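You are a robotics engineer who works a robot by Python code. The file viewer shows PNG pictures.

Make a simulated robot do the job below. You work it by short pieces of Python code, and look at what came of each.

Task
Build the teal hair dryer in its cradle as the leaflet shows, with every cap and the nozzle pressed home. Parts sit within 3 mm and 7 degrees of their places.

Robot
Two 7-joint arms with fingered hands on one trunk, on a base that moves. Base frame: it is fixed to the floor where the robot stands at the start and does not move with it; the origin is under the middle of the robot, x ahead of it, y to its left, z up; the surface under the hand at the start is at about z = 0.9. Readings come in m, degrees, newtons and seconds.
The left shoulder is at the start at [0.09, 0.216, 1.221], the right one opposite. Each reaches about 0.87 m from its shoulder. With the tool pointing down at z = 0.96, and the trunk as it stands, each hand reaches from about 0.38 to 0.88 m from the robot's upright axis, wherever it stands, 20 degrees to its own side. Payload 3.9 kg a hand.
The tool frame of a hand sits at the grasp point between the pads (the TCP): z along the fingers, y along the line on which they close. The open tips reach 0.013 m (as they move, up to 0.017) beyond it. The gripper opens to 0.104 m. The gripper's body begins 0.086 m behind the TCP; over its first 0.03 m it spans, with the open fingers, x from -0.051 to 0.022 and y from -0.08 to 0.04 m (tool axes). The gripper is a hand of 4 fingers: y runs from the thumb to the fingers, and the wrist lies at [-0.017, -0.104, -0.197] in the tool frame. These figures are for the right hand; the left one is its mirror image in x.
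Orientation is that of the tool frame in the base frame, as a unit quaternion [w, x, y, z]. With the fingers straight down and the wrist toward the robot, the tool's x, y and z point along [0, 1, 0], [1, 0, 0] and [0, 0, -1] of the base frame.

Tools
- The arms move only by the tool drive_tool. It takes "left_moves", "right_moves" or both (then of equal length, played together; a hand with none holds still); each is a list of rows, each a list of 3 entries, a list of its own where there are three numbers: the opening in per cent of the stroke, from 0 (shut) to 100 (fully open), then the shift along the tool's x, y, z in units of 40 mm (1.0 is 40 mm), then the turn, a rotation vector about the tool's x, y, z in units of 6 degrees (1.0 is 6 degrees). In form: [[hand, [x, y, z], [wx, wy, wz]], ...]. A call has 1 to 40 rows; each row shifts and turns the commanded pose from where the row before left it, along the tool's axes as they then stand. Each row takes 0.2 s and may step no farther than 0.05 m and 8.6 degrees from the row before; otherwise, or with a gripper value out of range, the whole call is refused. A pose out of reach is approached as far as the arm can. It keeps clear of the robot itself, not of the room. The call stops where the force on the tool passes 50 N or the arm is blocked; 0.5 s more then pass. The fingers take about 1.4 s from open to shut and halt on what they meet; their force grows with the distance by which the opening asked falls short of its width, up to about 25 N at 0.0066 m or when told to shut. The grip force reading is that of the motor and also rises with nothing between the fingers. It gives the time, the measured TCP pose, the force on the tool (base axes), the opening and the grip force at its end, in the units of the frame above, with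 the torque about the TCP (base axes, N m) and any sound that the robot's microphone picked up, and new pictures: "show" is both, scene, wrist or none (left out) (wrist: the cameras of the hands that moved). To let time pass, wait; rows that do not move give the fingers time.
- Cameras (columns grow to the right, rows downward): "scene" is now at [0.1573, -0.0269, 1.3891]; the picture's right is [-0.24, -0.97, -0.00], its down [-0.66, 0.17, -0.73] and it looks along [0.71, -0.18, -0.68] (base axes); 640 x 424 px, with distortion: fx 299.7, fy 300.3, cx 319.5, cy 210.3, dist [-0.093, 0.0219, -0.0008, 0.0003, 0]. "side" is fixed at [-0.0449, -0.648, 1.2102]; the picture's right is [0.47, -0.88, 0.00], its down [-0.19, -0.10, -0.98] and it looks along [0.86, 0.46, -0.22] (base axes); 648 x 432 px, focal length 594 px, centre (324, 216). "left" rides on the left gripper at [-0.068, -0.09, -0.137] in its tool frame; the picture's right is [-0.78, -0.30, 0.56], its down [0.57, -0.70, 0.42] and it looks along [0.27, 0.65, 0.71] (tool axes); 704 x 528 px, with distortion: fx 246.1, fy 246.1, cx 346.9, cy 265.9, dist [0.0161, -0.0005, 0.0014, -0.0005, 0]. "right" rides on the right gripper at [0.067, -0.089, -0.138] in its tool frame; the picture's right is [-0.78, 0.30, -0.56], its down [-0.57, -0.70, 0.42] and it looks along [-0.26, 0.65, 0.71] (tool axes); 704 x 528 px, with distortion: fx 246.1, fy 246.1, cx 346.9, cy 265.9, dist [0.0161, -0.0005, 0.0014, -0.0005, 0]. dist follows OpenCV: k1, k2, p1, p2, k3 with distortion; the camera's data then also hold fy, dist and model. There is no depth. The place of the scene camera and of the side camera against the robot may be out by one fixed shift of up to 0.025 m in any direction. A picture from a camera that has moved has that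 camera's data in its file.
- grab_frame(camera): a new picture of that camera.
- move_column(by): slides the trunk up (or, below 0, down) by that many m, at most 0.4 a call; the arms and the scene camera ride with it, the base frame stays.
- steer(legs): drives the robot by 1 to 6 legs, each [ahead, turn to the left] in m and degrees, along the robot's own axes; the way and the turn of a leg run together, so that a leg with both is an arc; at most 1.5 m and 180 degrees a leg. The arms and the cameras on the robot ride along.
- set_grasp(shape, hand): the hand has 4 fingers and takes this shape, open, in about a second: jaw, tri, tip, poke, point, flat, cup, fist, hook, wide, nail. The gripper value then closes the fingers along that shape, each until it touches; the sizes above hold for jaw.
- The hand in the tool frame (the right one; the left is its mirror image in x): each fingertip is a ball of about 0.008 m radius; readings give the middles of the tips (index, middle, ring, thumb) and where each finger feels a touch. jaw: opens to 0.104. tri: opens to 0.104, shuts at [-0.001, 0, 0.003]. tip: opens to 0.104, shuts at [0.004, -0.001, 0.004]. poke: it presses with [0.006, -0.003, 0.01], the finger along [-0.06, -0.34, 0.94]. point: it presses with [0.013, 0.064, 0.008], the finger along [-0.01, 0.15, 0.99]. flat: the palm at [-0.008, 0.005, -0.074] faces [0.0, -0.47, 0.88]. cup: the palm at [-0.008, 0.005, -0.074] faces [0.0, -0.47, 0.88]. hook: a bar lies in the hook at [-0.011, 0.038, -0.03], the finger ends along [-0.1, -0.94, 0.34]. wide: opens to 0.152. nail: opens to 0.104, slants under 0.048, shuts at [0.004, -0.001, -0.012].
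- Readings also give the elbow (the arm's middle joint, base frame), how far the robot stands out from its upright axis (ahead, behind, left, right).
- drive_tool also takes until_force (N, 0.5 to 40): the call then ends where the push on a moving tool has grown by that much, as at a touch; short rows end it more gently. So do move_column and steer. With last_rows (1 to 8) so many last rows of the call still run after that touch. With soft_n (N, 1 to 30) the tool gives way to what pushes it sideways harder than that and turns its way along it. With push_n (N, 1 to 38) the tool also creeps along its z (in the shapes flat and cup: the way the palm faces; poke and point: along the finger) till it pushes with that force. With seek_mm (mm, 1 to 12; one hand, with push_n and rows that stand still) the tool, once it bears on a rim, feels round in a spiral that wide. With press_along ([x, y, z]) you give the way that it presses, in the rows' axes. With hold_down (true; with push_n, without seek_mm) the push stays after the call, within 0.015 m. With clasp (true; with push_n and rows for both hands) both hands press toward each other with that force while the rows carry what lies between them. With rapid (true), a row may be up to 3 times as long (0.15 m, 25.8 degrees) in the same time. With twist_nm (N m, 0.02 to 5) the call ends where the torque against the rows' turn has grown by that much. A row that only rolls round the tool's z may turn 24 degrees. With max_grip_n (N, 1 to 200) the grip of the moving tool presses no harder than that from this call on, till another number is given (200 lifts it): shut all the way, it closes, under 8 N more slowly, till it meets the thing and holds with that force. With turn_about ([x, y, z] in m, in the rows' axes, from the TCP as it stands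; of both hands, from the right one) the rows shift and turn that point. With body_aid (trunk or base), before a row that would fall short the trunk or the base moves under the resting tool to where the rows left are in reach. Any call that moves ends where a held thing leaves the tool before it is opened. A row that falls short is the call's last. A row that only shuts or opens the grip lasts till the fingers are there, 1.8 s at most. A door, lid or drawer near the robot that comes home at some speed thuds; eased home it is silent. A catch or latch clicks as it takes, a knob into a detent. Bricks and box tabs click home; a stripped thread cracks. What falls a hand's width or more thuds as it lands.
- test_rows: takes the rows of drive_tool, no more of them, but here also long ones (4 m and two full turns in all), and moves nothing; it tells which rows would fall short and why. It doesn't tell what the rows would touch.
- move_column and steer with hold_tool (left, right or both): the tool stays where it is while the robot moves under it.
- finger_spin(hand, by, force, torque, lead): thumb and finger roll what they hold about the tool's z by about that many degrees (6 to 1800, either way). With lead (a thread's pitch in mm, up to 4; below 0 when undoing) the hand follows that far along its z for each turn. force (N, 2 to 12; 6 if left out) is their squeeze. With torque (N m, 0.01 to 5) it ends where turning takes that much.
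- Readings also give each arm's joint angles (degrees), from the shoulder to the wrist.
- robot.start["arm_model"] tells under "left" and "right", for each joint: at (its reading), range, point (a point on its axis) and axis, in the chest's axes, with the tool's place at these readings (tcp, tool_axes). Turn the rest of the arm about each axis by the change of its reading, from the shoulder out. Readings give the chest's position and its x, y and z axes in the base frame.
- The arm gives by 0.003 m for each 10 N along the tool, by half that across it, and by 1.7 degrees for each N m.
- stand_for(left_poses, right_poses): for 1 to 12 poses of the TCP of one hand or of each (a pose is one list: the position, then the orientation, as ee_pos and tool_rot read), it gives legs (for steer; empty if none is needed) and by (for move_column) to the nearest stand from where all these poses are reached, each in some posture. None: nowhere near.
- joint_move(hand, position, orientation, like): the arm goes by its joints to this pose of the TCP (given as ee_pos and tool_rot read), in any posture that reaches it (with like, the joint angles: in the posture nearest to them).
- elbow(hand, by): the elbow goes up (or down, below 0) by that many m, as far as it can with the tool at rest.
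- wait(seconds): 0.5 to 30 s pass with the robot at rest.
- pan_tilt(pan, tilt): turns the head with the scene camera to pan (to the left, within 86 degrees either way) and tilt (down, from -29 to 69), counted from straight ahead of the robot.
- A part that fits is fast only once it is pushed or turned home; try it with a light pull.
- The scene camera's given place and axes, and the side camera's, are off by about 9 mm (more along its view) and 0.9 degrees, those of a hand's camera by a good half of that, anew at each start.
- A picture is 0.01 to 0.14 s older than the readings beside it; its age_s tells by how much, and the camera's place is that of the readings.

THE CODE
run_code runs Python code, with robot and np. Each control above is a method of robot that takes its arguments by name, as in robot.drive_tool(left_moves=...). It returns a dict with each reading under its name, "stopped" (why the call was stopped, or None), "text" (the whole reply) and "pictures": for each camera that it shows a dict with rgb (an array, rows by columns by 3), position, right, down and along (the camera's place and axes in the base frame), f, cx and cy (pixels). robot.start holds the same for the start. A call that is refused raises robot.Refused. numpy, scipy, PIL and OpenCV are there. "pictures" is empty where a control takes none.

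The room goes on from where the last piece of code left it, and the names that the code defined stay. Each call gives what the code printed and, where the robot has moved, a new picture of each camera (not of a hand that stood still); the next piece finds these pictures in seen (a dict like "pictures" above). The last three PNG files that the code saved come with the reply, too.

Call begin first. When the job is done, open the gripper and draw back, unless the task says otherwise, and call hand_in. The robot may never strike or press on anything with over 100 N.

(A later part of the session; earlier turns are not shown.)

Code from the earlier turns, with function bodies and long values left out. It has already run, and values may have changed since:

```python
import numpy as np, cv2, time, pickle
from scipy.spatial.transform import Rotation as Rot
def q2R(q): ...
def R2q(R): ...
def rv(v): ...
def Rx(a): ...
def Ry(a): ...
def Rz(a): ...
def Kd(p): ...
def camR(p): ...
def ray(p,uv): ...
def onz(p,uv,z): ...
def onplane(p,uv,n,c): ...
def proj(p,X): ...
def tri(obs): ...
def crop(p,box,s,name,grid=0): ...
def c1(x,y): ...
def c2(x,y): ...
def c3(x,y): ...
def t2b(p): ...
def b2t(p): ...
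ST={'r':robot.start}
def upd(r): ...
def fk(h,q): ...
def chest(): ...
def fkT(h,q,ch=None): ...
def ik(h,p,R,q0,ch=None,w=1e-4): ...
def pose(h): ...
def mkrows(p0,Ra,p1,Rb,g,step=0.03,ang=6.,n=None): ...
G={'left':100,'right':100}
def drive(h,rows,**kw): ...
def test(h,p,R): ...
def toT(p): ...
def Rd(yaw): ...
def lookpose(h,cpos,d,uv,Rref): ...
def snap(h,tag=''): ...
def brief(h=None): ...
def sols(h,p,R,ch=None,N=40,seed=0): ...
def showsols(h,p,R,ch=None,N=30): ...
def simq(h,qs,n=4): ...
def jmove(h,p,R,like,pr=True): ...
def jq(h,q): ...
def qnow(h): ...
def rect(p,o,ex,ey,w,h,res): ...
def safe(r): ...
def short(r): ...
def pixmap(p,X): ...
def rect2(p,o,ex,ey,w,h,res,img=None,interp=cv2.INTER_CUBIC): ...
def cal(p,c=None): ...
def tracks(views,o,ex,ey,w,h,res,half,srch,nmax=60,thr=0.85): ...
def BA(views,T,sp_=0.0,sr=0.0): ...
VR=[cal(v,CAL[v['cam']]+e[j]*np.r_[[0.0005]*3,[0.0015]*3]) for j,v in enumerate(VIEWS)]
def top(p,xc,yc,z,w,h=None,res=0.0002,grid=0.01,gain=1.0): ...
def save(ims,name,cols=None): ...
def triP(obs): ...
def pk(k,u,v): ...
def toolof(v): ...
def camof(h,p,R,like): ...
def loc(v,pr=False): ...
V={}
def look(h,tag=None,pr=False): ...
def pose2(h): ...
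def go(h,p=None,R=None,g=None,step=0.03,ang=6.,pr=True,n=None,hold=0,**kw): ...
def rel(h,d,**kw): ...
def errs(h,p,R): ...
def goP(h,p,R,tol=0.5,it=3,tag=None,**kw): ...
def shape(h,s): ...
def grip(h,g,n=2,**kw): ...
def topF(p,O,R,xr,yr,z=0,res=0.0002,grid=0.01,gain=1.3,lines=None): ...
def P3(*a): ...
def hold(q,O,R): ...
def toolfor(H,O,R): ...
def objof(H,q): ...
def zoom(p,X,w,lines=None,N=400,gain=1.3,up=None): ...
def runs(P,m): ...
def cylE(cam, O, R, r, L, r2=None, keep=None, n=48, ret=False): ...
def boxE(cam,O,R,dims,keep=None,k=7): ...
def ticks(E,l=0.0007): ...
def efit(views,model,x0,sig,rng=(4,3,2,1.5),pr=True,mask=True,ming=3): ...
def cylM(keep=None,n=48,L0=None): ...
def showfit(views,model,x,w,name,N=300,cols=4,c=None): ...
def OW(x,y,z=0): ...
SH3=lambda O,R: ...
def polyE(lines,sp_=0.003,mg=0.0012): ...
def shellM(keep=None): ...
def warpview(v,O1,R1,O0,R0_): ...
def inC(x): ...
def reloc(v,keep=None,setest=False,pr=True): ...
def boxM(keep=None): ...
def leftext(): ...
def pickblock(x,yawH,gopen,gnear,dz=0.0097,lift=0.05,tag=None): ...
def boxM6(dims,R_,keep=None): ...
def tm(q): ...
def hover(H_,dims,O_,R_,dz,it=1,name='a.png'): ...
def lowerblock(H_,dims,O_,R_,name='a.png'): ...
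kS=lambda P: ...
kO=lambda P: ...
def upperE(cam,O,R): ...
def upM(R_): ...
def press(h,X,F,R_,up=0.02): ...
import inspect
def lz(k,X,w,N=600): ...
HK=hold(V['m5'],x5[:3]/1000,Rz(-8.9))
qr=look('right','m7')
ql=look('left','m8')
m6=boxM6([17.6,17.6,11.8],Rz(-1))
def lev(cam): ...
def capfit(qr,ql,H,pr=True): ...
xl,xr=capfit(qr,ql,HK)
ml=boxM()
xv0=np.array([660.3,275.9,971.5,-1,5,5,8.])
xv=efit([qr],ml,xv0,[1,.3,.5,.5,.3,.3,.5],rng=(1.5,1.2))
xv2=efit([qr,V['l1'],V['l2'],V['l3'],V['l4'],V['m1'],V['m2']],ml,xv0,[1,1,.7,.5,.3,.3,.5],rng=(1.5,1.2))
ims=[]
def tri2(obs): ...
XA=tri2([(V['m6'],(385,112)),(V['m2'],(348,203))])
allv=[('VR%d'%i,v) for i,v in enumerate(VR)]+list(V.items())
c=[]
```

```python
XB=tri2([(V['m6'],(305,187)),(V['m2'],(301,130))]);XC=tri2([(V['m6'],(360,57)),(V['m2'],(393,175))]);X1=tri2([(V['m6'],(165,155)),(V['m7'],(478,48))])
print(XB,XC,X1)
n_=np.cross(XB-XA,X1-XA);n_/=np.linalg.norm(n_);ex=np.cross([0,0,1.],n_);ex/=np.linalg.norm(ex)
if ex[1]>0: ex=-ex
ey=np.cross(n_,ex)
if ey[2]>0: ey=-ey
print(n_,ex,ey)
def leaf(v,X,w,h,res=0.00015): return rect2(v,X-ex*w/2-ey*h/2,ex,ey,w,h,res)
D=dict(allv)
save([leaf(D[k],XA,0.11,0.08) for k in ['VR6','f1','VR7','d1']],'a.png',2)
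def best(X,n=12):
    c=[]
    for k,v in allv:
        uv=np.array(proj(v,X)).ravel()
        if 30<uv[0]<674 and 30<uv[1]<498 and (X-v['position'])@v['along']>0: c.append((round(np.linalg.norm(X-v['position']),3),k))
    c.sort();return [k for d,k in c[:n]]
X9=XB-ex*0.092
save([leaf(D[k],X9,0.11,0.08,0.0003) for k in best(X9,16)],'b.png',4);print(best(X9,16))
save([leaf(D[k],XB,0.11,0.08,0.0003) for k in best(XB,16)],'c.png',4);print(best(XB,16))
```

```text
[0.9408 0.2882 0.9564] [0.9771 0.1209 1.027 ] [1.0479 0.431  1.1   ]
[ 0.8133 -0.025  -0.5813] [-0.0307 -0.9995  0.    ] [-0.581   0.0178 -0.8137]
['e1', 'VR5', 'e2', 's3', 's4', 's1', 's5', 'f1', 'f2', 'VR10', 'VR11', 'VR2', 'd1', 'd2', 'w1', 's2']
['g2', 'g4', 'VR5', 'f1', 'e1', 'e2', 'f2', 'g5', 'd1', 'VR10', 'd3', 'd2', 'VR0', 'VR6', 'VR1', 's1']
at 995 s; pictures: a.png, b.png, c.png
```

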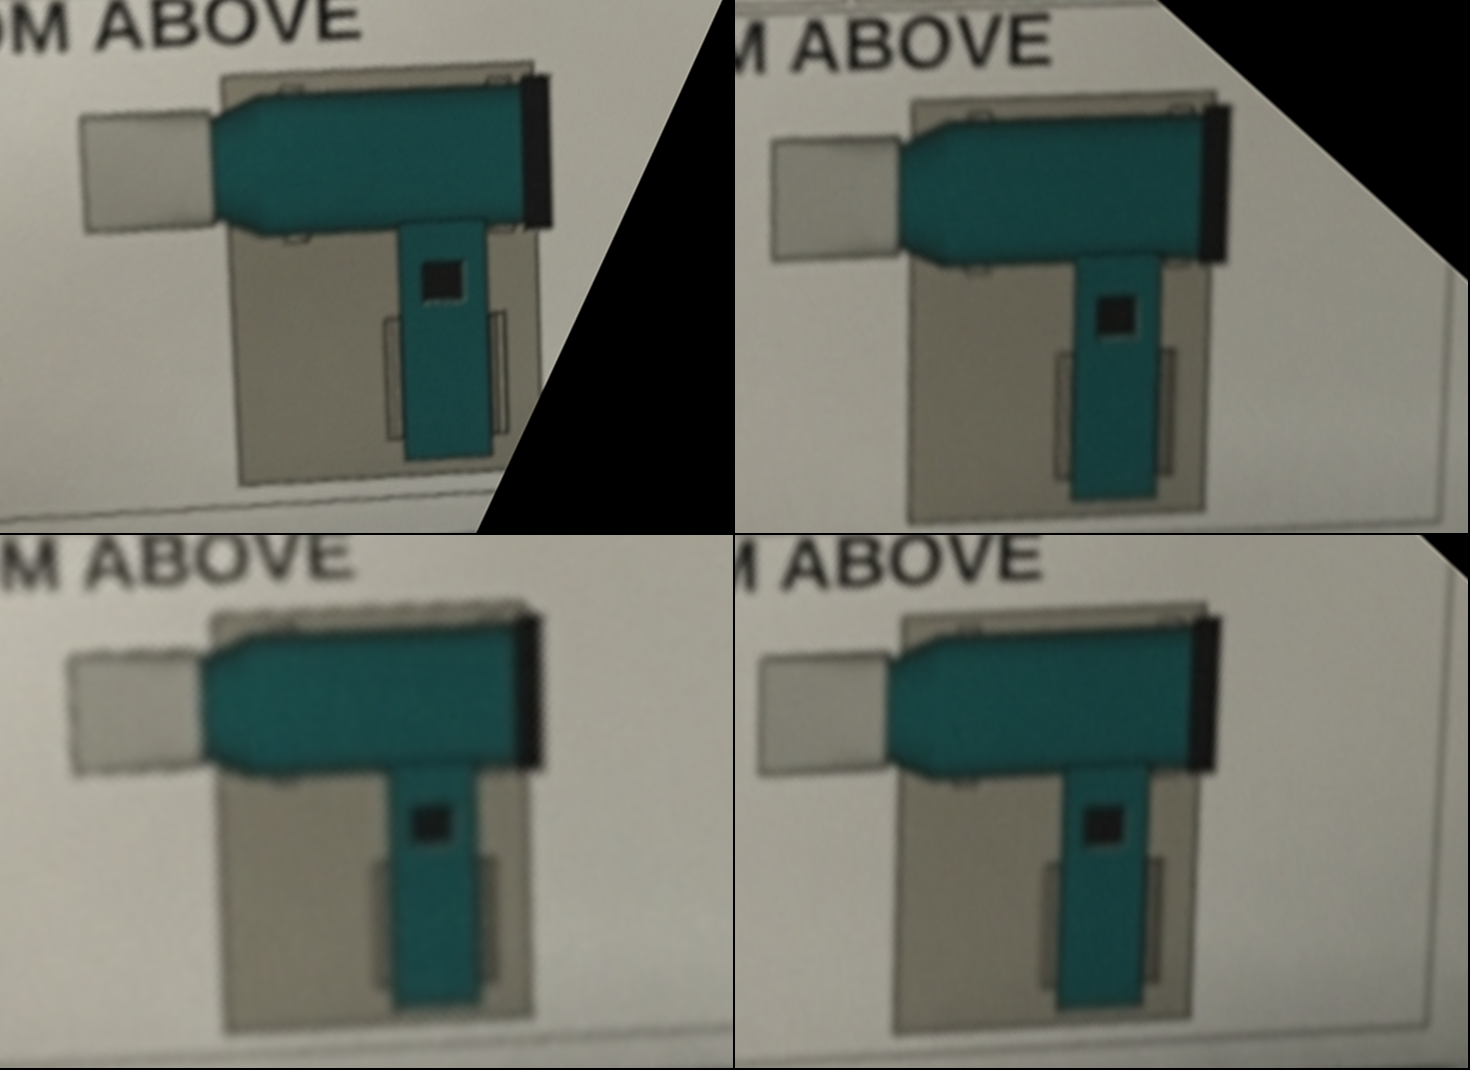

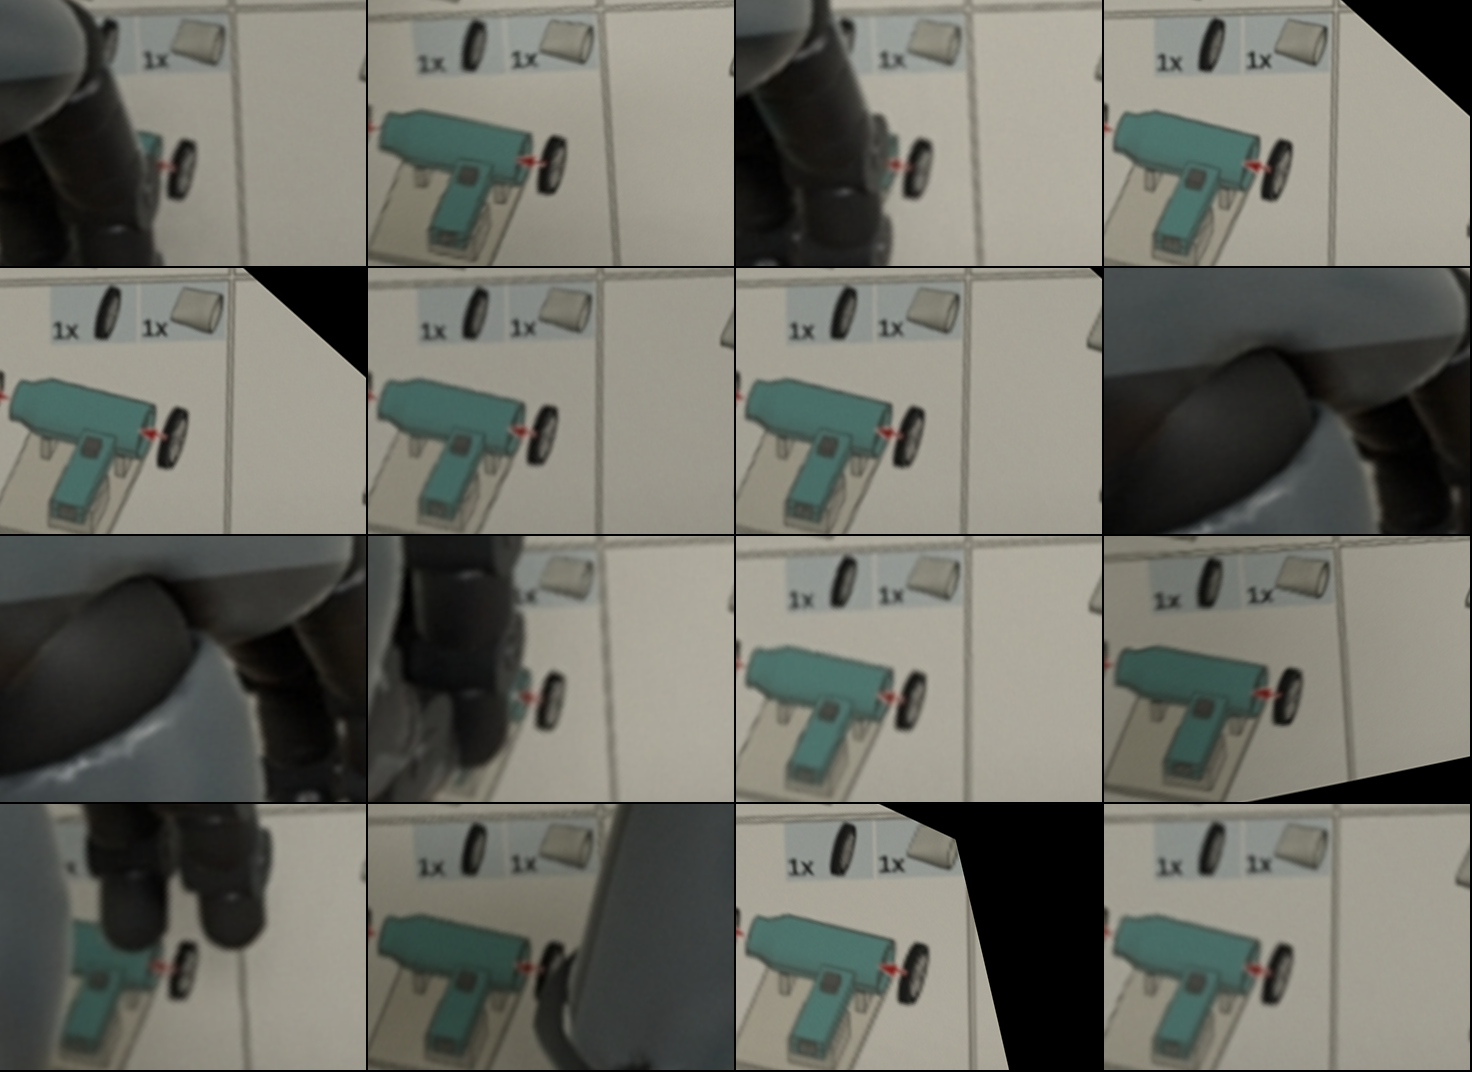

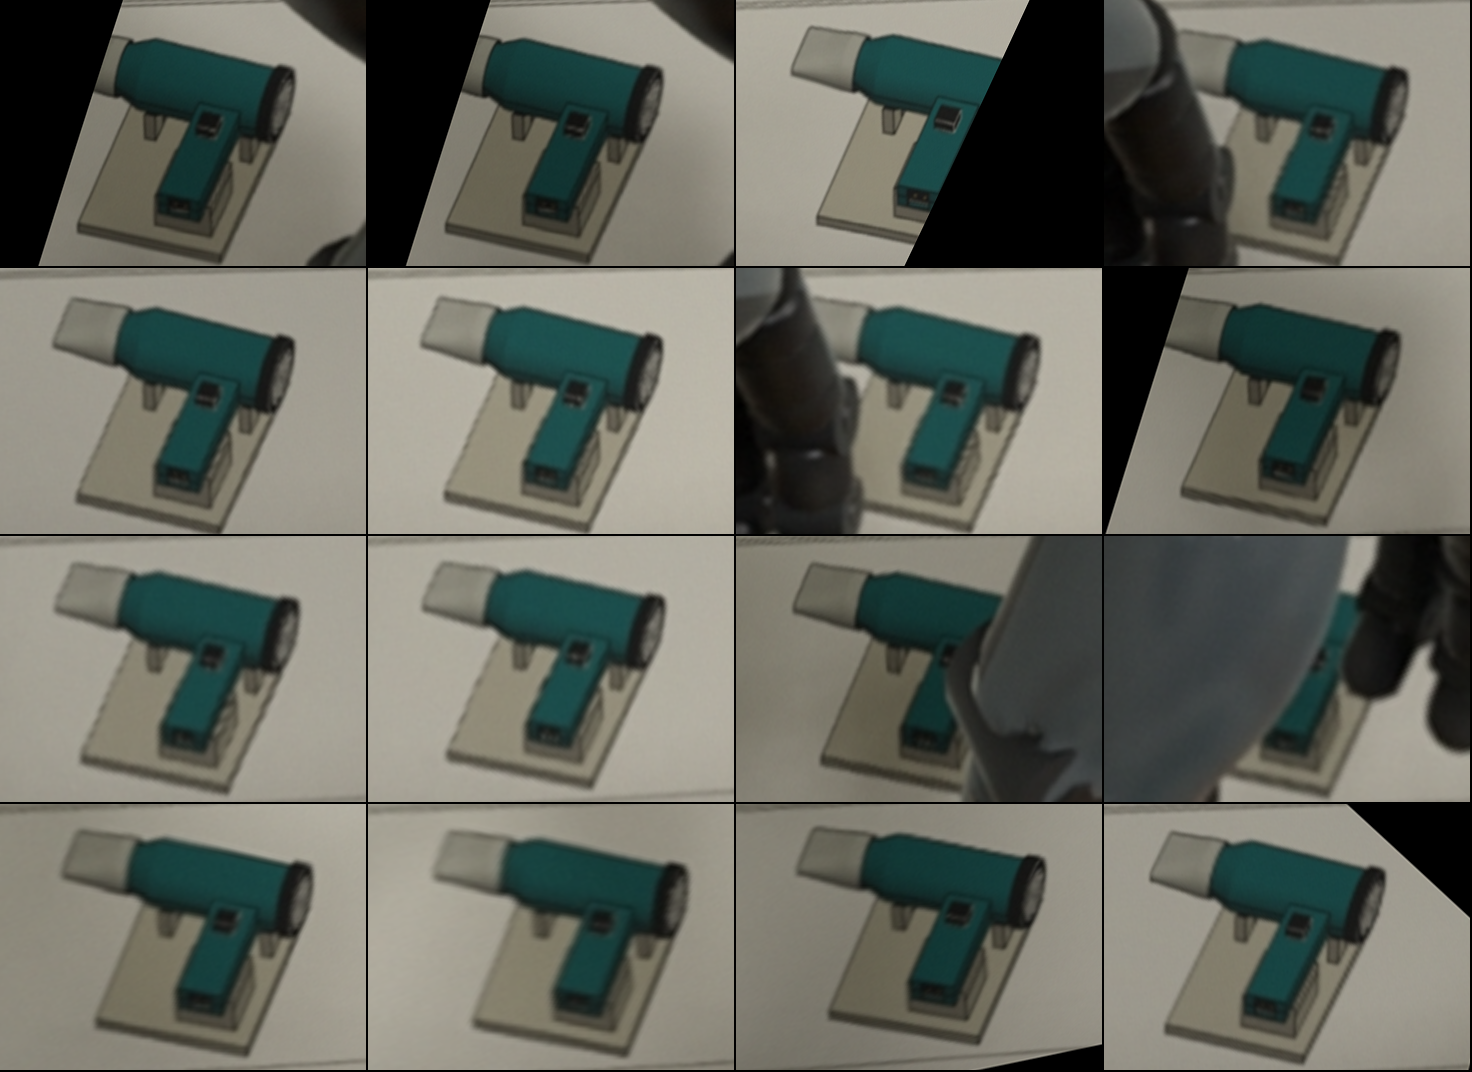

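```python
m6=boxM6([17.3,16.7,11.7],Rz(-1))
def capfit(qr,ql,H,pr=True):
    O2,R2=objof(H,ql);x0=np.r_[O2*1000,np.degrees(Rot.from_matrix(R2@Rz(-1).T).as_rotvec())]
    xr=efit([qr],m6,x0+[1.8,0,0,0,0,0],[1.5,1.0,.4,2,2,2],rng=(2,1.5,1.2),pr=False)
    print('pred',np.round(x0,1),'\nright',np.round(xr,1));return x0,xr
capfit(qr,ql,HK)
rel('left',P3(-1.0,1.0,-10),step=0.003,until_force=2.5)
qr=look('right','m9');ql=look('left','m10')
x0,xr=capfit(qr,ql,HK)
save([zoom(v,P3(660,276,980),0.045,L,500,gain=2.0) for v,x in ((qr,xr),(ql,x0)) for L in (ticks(m6(v['position'],x))+ticks(ml(v['position'],xv)),None)],'b.png',2)
```

```text
pred [659.4 274.9 995.3   0.    0.3  -0.1] 
right [661.4 274.  995.2  -2.5   0.3  -0.7]
left p [0.6605 0.2734 0.993 ] y [ 1.    -0.015  0.   ] z [ 0.    -0.004 -1.   ] F [ 0.4 -1.   0.7] M [ 0.03 -0.    0.  ] w 0.013 g 4.6 elb [0.29 0.4  0.99] q [ -3  17 -25 137  -2 -94  28]
  >> None ['left_touch: [[-0.007, 0.0088, 0.004], [0.0107, 0.0079, 0.0038], -, [-0.0002, -0.009, 0.0023]]']
pred [657.6 275.5 985.6  -0.    0.3  -0. ] 
right [659.3 274.9 985.6   2.3  -0.4   2. ]
at 996 s; pictures: scene, left, side, b.png
```

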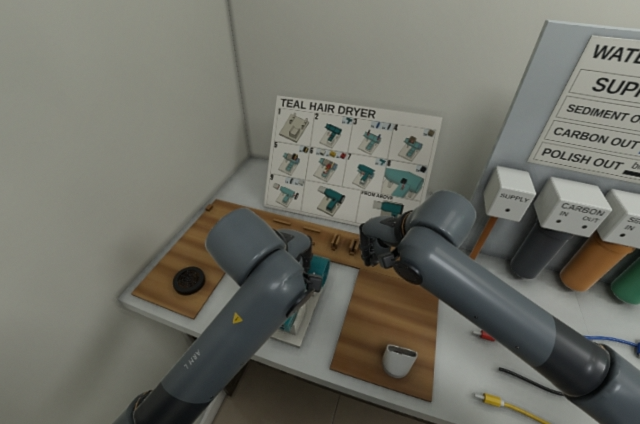

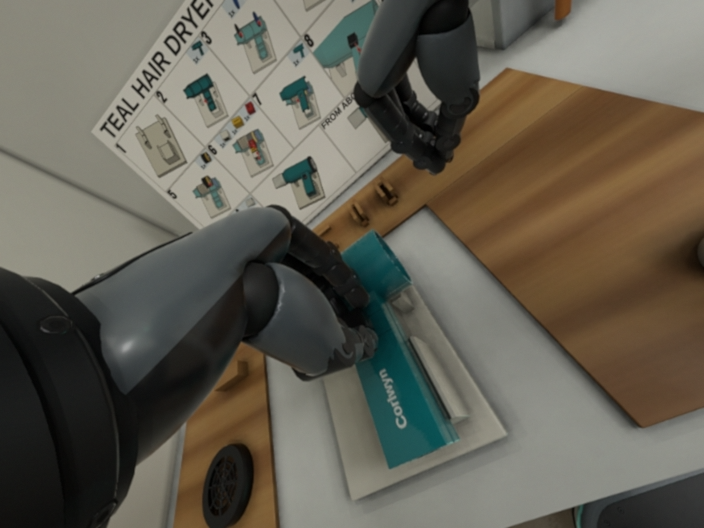

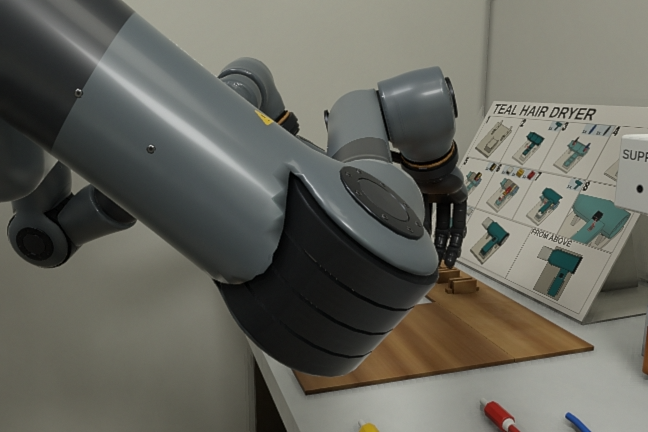

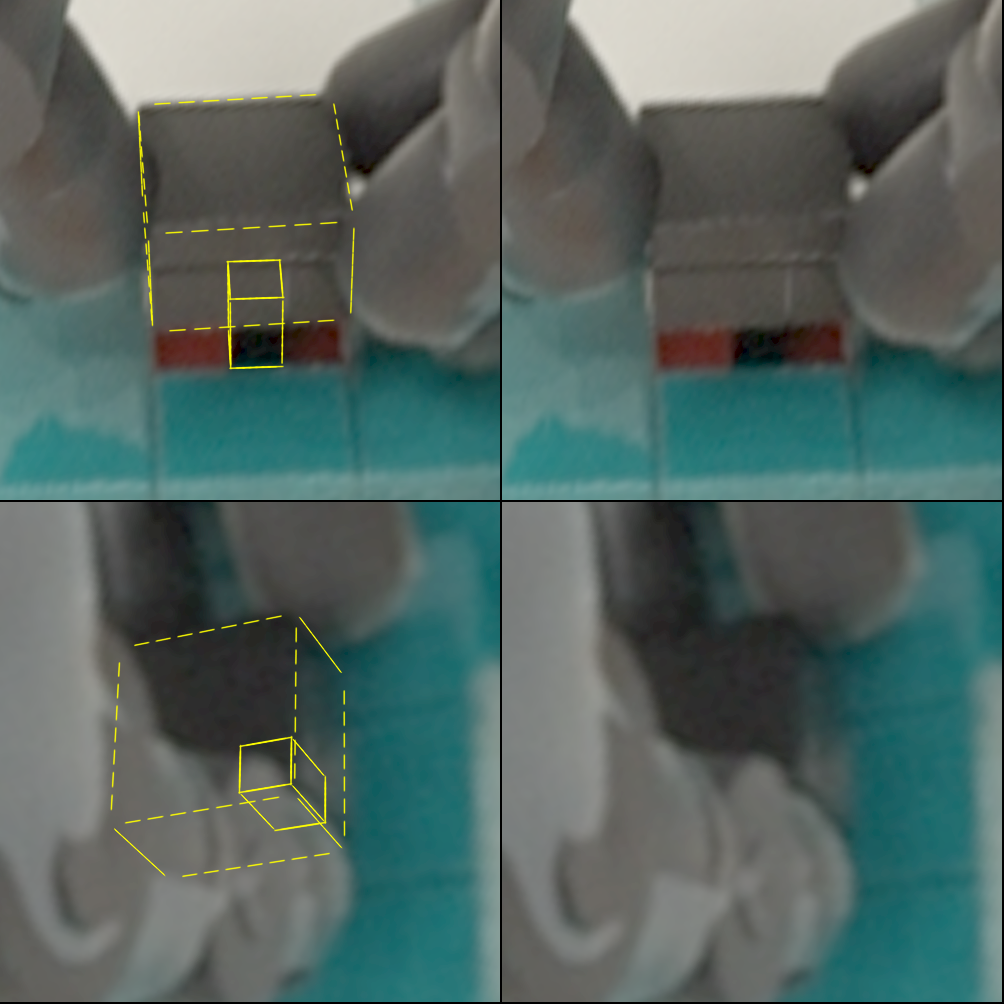

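```python
rel('left',P3(1.0,0.6,-1.5),step=0.002,until_force=2.5,pr=False)
qr=look('right');ql=look('left');x0,xr=capfit(qr,ql,HK)
dx=np.clip(660.4-xr[0],-1,1);dy=np.clip(275.9-(x0[1]*0.7+xr[1]*0.3),-1,1);print(dx,dy)
if max(abs(dx),abs(dy))>0.5:
    rel('left',P3(dx,dy,0),step=0.002,until_force=2.5,pr=False)
    qr=look('right');ql=look('left');x0,xr=capfit(qr,ql,HK)
r=rel('left',P3(0,0,-9),step=0.001,until_force=2.5)
qr=look('right','m11');ql=look('left','m12')
x0,xr=capfit(qr,ql,HK)
save([zoom(v,P3(660,276,978),0.045,L,500,gain=2.0) for v,x in ((qr,xr),) for L in (ticks(m6(v['position'],x))+ticks(ml(v['position'],xv)),None)],'b.png',2)
```

```text
pred [658.3 276.5 983.8   0.    0.3  -0. ] 
right [659.8 276.1 984.    0.9  -0.1   1.4]
0.592772478411689 -0.46594137033349625
pred [658.5 276.1 983.7   0.    0.3  -0. ] 
right [660.2 275.7 983.8   0.9  -0.6   1.4]
left p [0.6614 0.2735 0.9909] y [ 1.    -0.015  0.001] z [ 0.001 -0.003 -1.   ] F [-0.2  0.5  1.2] M [-0.01 -0.01 -0.02] w 0.0124 g 5.8 elb [0.29 0.4  0.99] q [ -3  17 -25 137  -2 -94  28]
  >> stopped in row 5 (left hand): the force on the tool changed by as much as was asked; the commanded pose now lies on the row's line, as far along as the tool got ['left_touch: [[-0.0065, 0.0087, 0.0047], [0.0107, 0.0085, 0.0034], -, [0.001, -0.0096, 0.0033]]', "stopped in row 5 (left hand): the force on the tool changed by as much as was asked; the commanded pose now lies on the row's line, as far along as the tool got"]
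pred [659.2 275.9 982.    0.    0.3  -0. ] 
right [660.7 276.4 982.1   0.8  -0.3  -1.1]
at 999 s; pictures: scene, left, side, b.png
```

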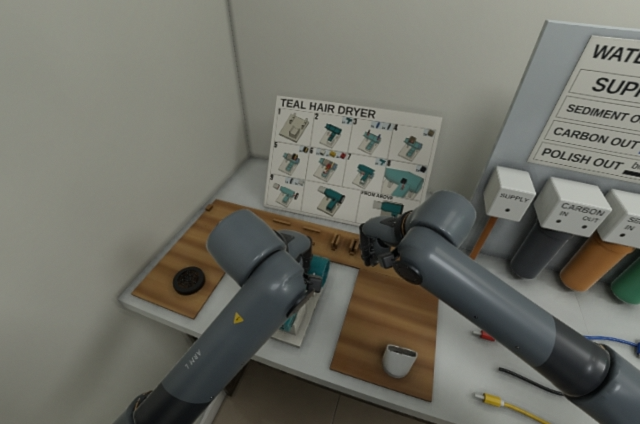

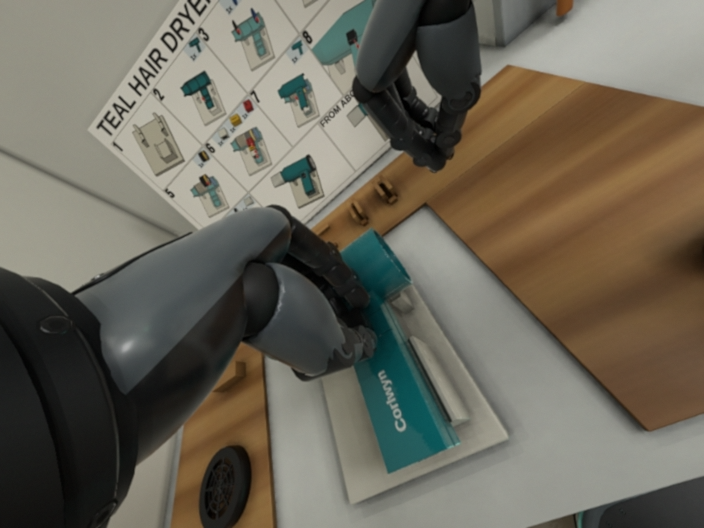

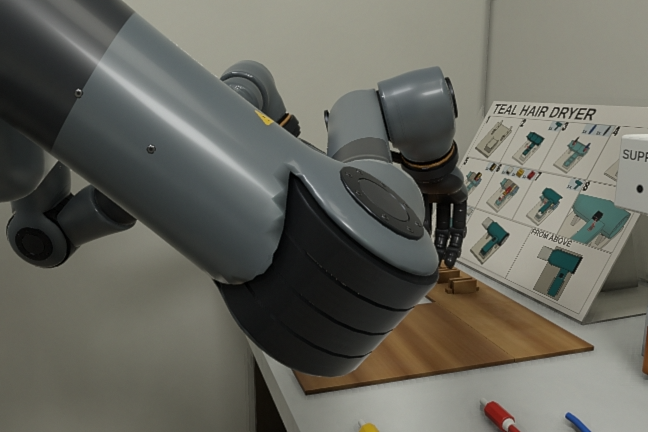

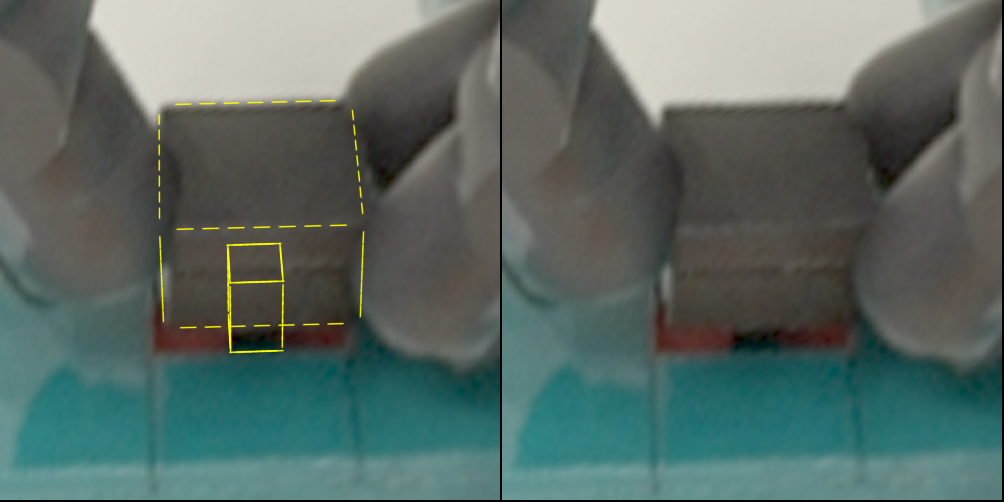

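```python
r=drive('left',[[0,[0,0,0],[0,0,0]]]*3,push_n=4,seek_mm=2)
brief('left');print([l for l in ST['r']['text'].split('\n') if ':' not in l[:40] or 'seek' in l or 'heard' in l])
qr=look('right','m11');ql=look('left','m12')
x0,xr=capfit(qr,ql,HK)
save([zoom(v,P3(660,276,978),0.045,L,500,gain=2.0) for v,x in ((qr,xr),) for L in (ticks(m6(v['position'],x))+ticks(ml(v['position'],xv)),None)],'b.png',2)
```

```text
left p [0.6582 0.2696 0.9839] y [ 1.    -0.015  0.005] z [ 0.005  0.007 -1.   ] F [1.2 0.  2.2] M [ 0.04  0.01 -0.02] w 0.0113 g 7.3 elb [0.28 0.4  0.99] q [ -4  17 -26 136  -4 -93  28]
  >> stopped in row 3 (left hand): it sank and bears again, or is held from two sides; the commanded pose is now the measured one ['left_touch: [[-0.0023, 0.0098, 0.0001], [0.0098, 0.009, 0.0035], -, [0.0023, -0.0068, 0.0028]]', 'the left tool went since the first touch: [-0.0045, -0.0012, -0.005]', 'stopped in row 3 (left hand): it sank and bears again, or is held from two sides; the commanded pose is now the measured one']
["left joints allow a turn about the tool's z of: [250.0, -60.0]", 'the left tool went since the first touch: [-0.0045, -0.0012, -0.005]']
pred [657.2 271.8 975.7   0.6   0.   -0.2] 
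right [659.  271.4 975.6   0.7   0.2  -0.4]
at 1011 s; pictures: scene, left, side, b.png
```

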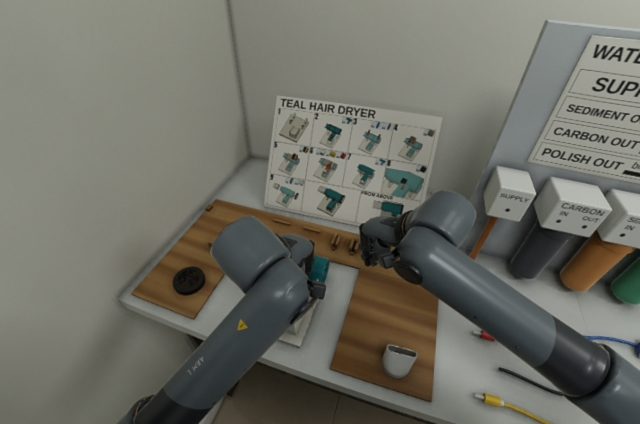

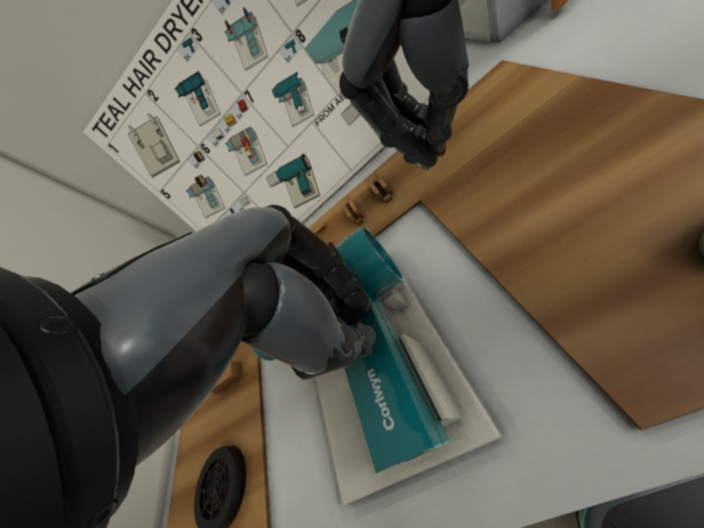

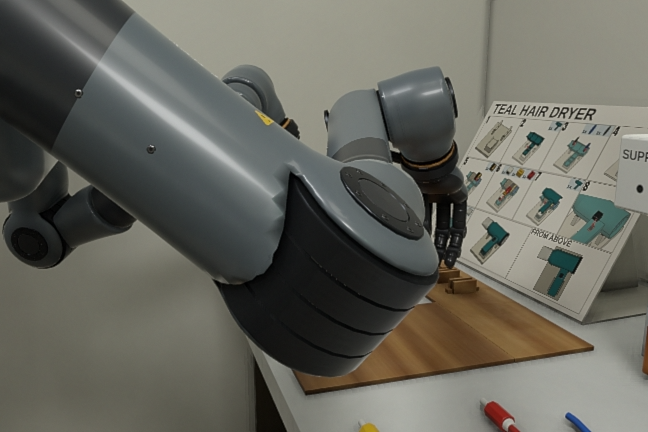

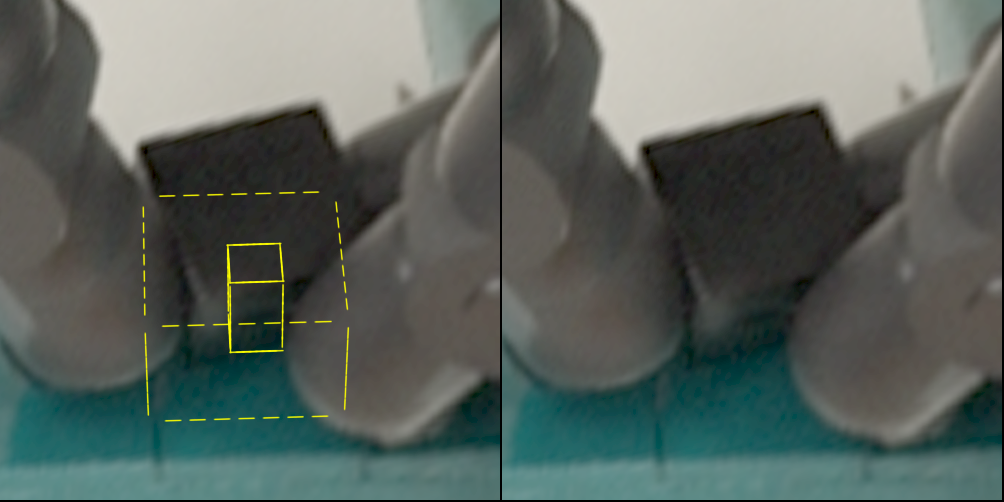

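```python
r=rel('left',P3(0,0,7),step=0.001)
qr=look('right','m13');ql=look('left','m14')
save([zoom(v,P3(660,274,984),0.055,None,550,gain=2.0) for v in (qr,ql)],'b.png',2)
```

```text
left p [0.6588 0.2683 0.9901] y [ 1.    -0.015  0.005] z [ 0.005  0.007 -1.   ] F [-1.  -0.1 -0.6] M [ 0.03 -0.01 -0.01] w 0.011 g 7.3 elb [0.29 0.4  0.99] q [ -3  17 -26 137  -4 -94  28]
  >> None ['left_touch: [[-0.0013, 0.0081, 0.0006], [0.0089, 0.0085, 0.0035], -, [0.0022, -0.0067, 0.0028]]']
at 1013 s; pictures: scene, left, side, b.png
```

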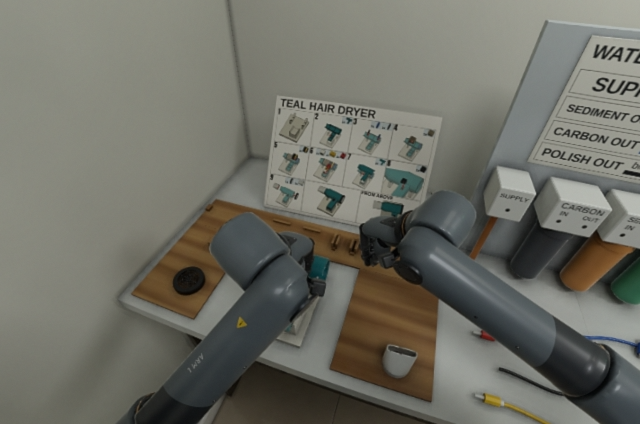

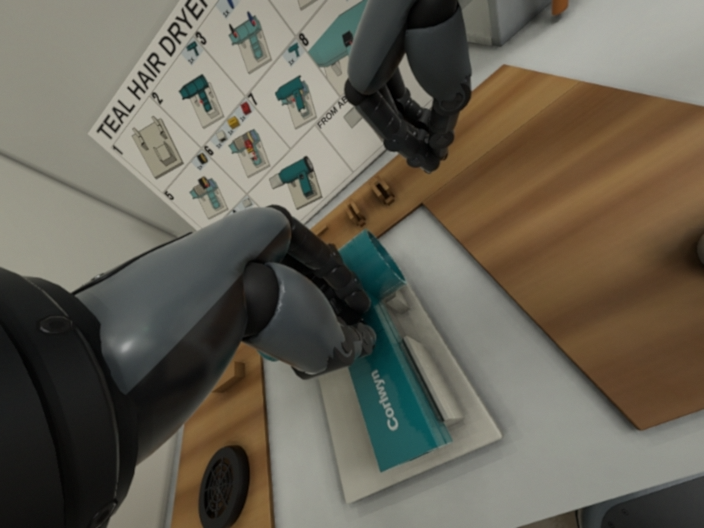

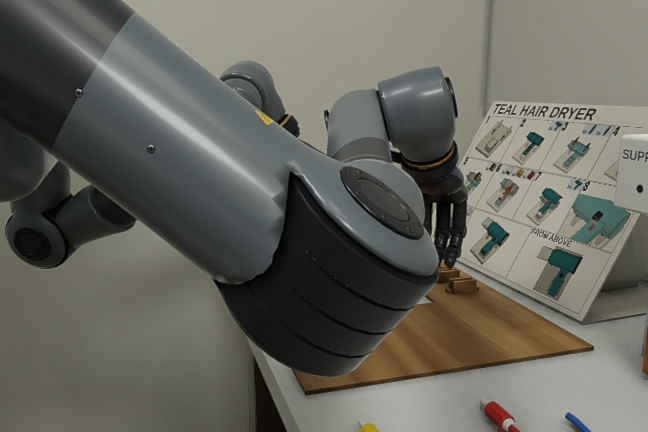

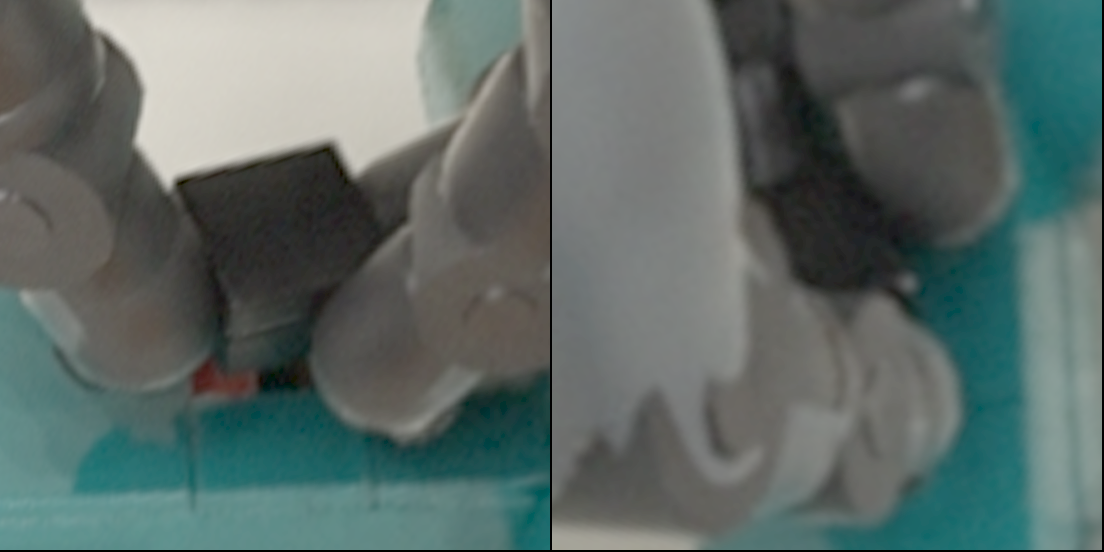

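```python
go('right',(0.74,0.08,1.05),Rd(40),step=0.02,pr=False)
go('right',(0.73,-0.02,1.06),Rd(30),step=0.02,pr=False)
rel('left',P3(0,0,8),step=0.002,pr=False)
go('left',P3(655,200,995),Rd(-1),step=0.005,until_force=4)
go('left',P3(655,160,935),Rd(-1),step=0.006,until_force=4)
r=go('left',P3(655,160,916),Rd(-1),step=0.0015,until_force=2.5)
ql=look('left','m15');print(ql['tp'])
save([zoom(ql,P3(655,160,916),0.055,None,550,gain=2.0)],'b.png')
```

```text
left p [0.6557 0.2016 0.9956] y [ 1.    -0.015 -0.006] z [-0.005  0.002 -1.   ] F [ 0.6 -0.1  0.1] M [ 0.    0.   -0.03] w 0.0117 g 6.7 elb [0.32 0.37 0.99] q [  3  12 -37 133 -11 -98  34]
  >> None ['left_touch: [[-0.0009, 0.009, 0.0013], [0.0091, 0.0088, 0.0026], -, [0.0023, -0.007, 0.0028]]']
left p [0.654  0.1604 0.9344] y [ 1.    -0.017 -0.003] z [-0.003 -0.003 -1.   ] F [ 0.5 -0.1  0.1] M [-0.03 -0.01 -0.01] w 0.0117 g 7.3 elb [0.3  0.36 0.99] q [  0  11 -44 124 -17 -88  41]
  >> None ['left_touch: [[-0.0008, 0.009, 0.0027], [0.0085, 0.0098, 0.0041], -, [0.0023, -0.0069, 0.0035]]']
left p [0.6556 0.1596 0.9203] y [ 1.    -0.015  0.006] z [ 0.005 -0.002 -1.   ] F [ 0.2  0.9 -0.2] M [ 0.    0.01 -0.01] w 0.0118 g 6.9 elb [0.29 0.37 0.99] q [ -2  12 -44 122 -18 -85  42]
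  >> stopped in row 13 (left hand): the force on the tool changed by as much as was asked; the commanded pose now lies on the row's line, as far along as the tool got ['left_touch: [[-0.0007, 0.0097, 0.0017], [0.0095, 0.0092, 0.0045], -, [0.0021, -0.0077, 0.0029]]', "stopped in row 13 (left hand): the force on the tool changed by as much as was asked; the commanded pose now lies on the row's line, as far along as the tool got"]
[0.6556 0.1599 0.9192]
at 1027 s; pictures: scene, right, left, side, b.png
```

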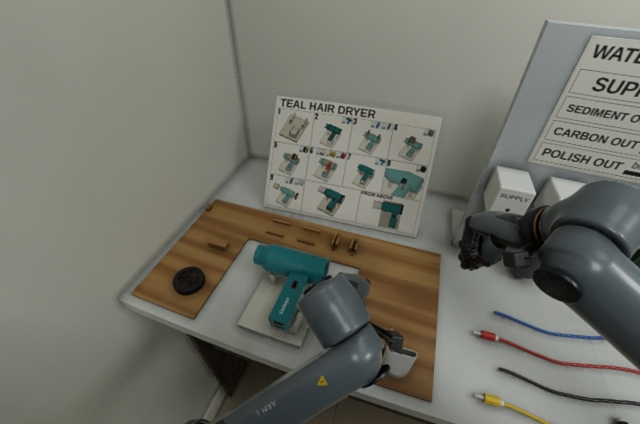

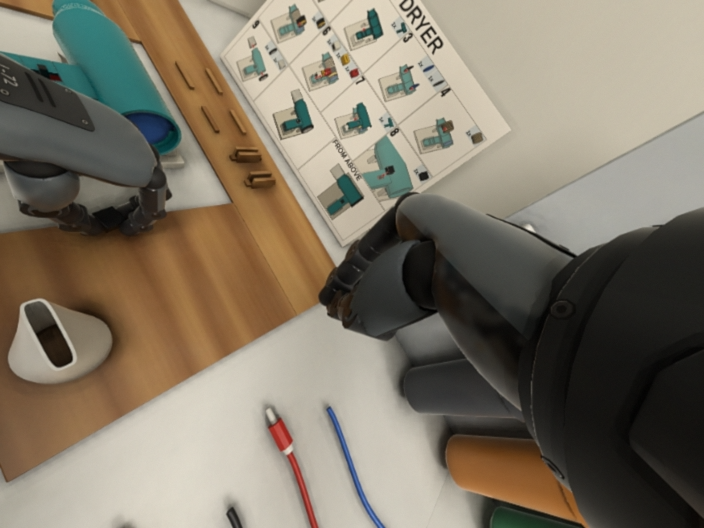

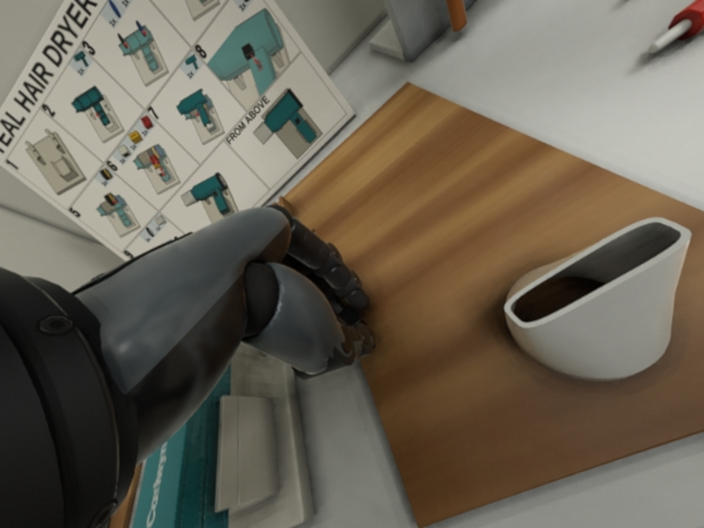

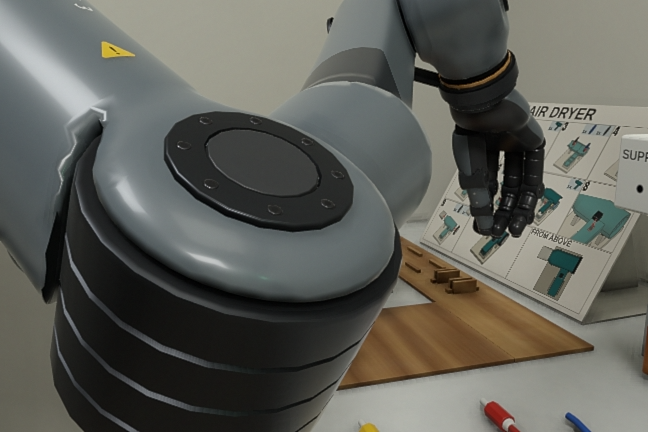

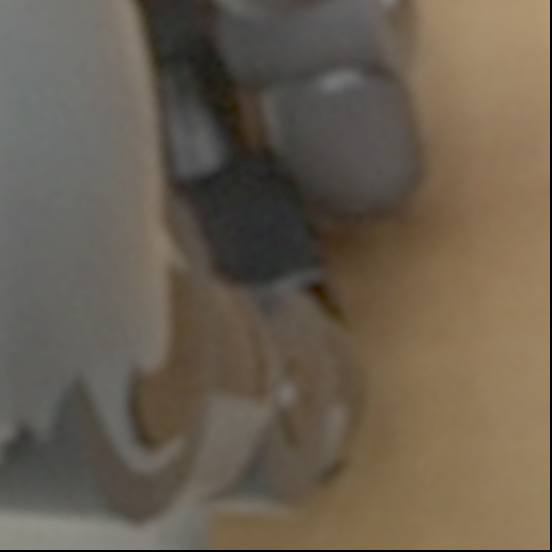

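```python
rel('left',P3(0,0,3),step=0.003,pr=False)
rel('left',P3(0,-18,0),step=0.005,pr=False,until_force=3)
r=rel('left',P3(0,0,-6),step=0.0015,until_force=2.5)
rows=[[g,[0,0,0],[0,0,0]] for g in [11,13,15,17,19,22,25,28,32,36,36]]
G['left']=36;drive('left',rows);brief('left')
ql=look('left','m16')
rel('left',P3(0,0,25),step=0.005,pr=False)
ql2=look('left','m17');qr=look('right','m18')
save([zoom(v,P3(655,148,912),0.06,None,450,gain=2.0) for v in (ql,ql2,qr)],'b.png')
```

```text
left p [0.6568 0.1406 0.9181] y [ 1.    -0.015  0.004] z [ 0.004 -0.002 -1.   ] F [-0.4  0.3  0.4] M [ 0.01  0.03 -0.02] w 0.0118 g 6.4 elb [0.31 0.37 0.99] q [  2  13 -47 120 -17 -87  46]
  >> stopped in row 5 (left hand): the force on the tool changed by as much as was asked; the commanded pose now lies on the row's line, as far along as the tool got ['left_touch: [[-0.0015, 0.0085, 0.0004], [0.0088, 0.0091, 0.0037], -, [0.0018, -0.0082, 0.0025]]', "stopped in row 5 (left hand): the force on the tool changed by as much as was asked; the commanded pose now lies on the row's line, as far along as the tool got"]
left p [0.6564 0.1423 0.9179] y [ 1.    -0.015  0.004] z [ 0.004 -0.002 -1.   ] F [ 0.6 -0.1  1. ] M [-0.02  0.04 -0.01] w 0.037 g 0.2 elb [0.31 0.37 0.99] q [  2  13 -47 121 -17 -87  46]
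  >> None ['left_touch: [-, -, -, [-0.0049, -0.0327, 0.0128]]']
at 1035 s; pictures: scene, left, side, b.png
```

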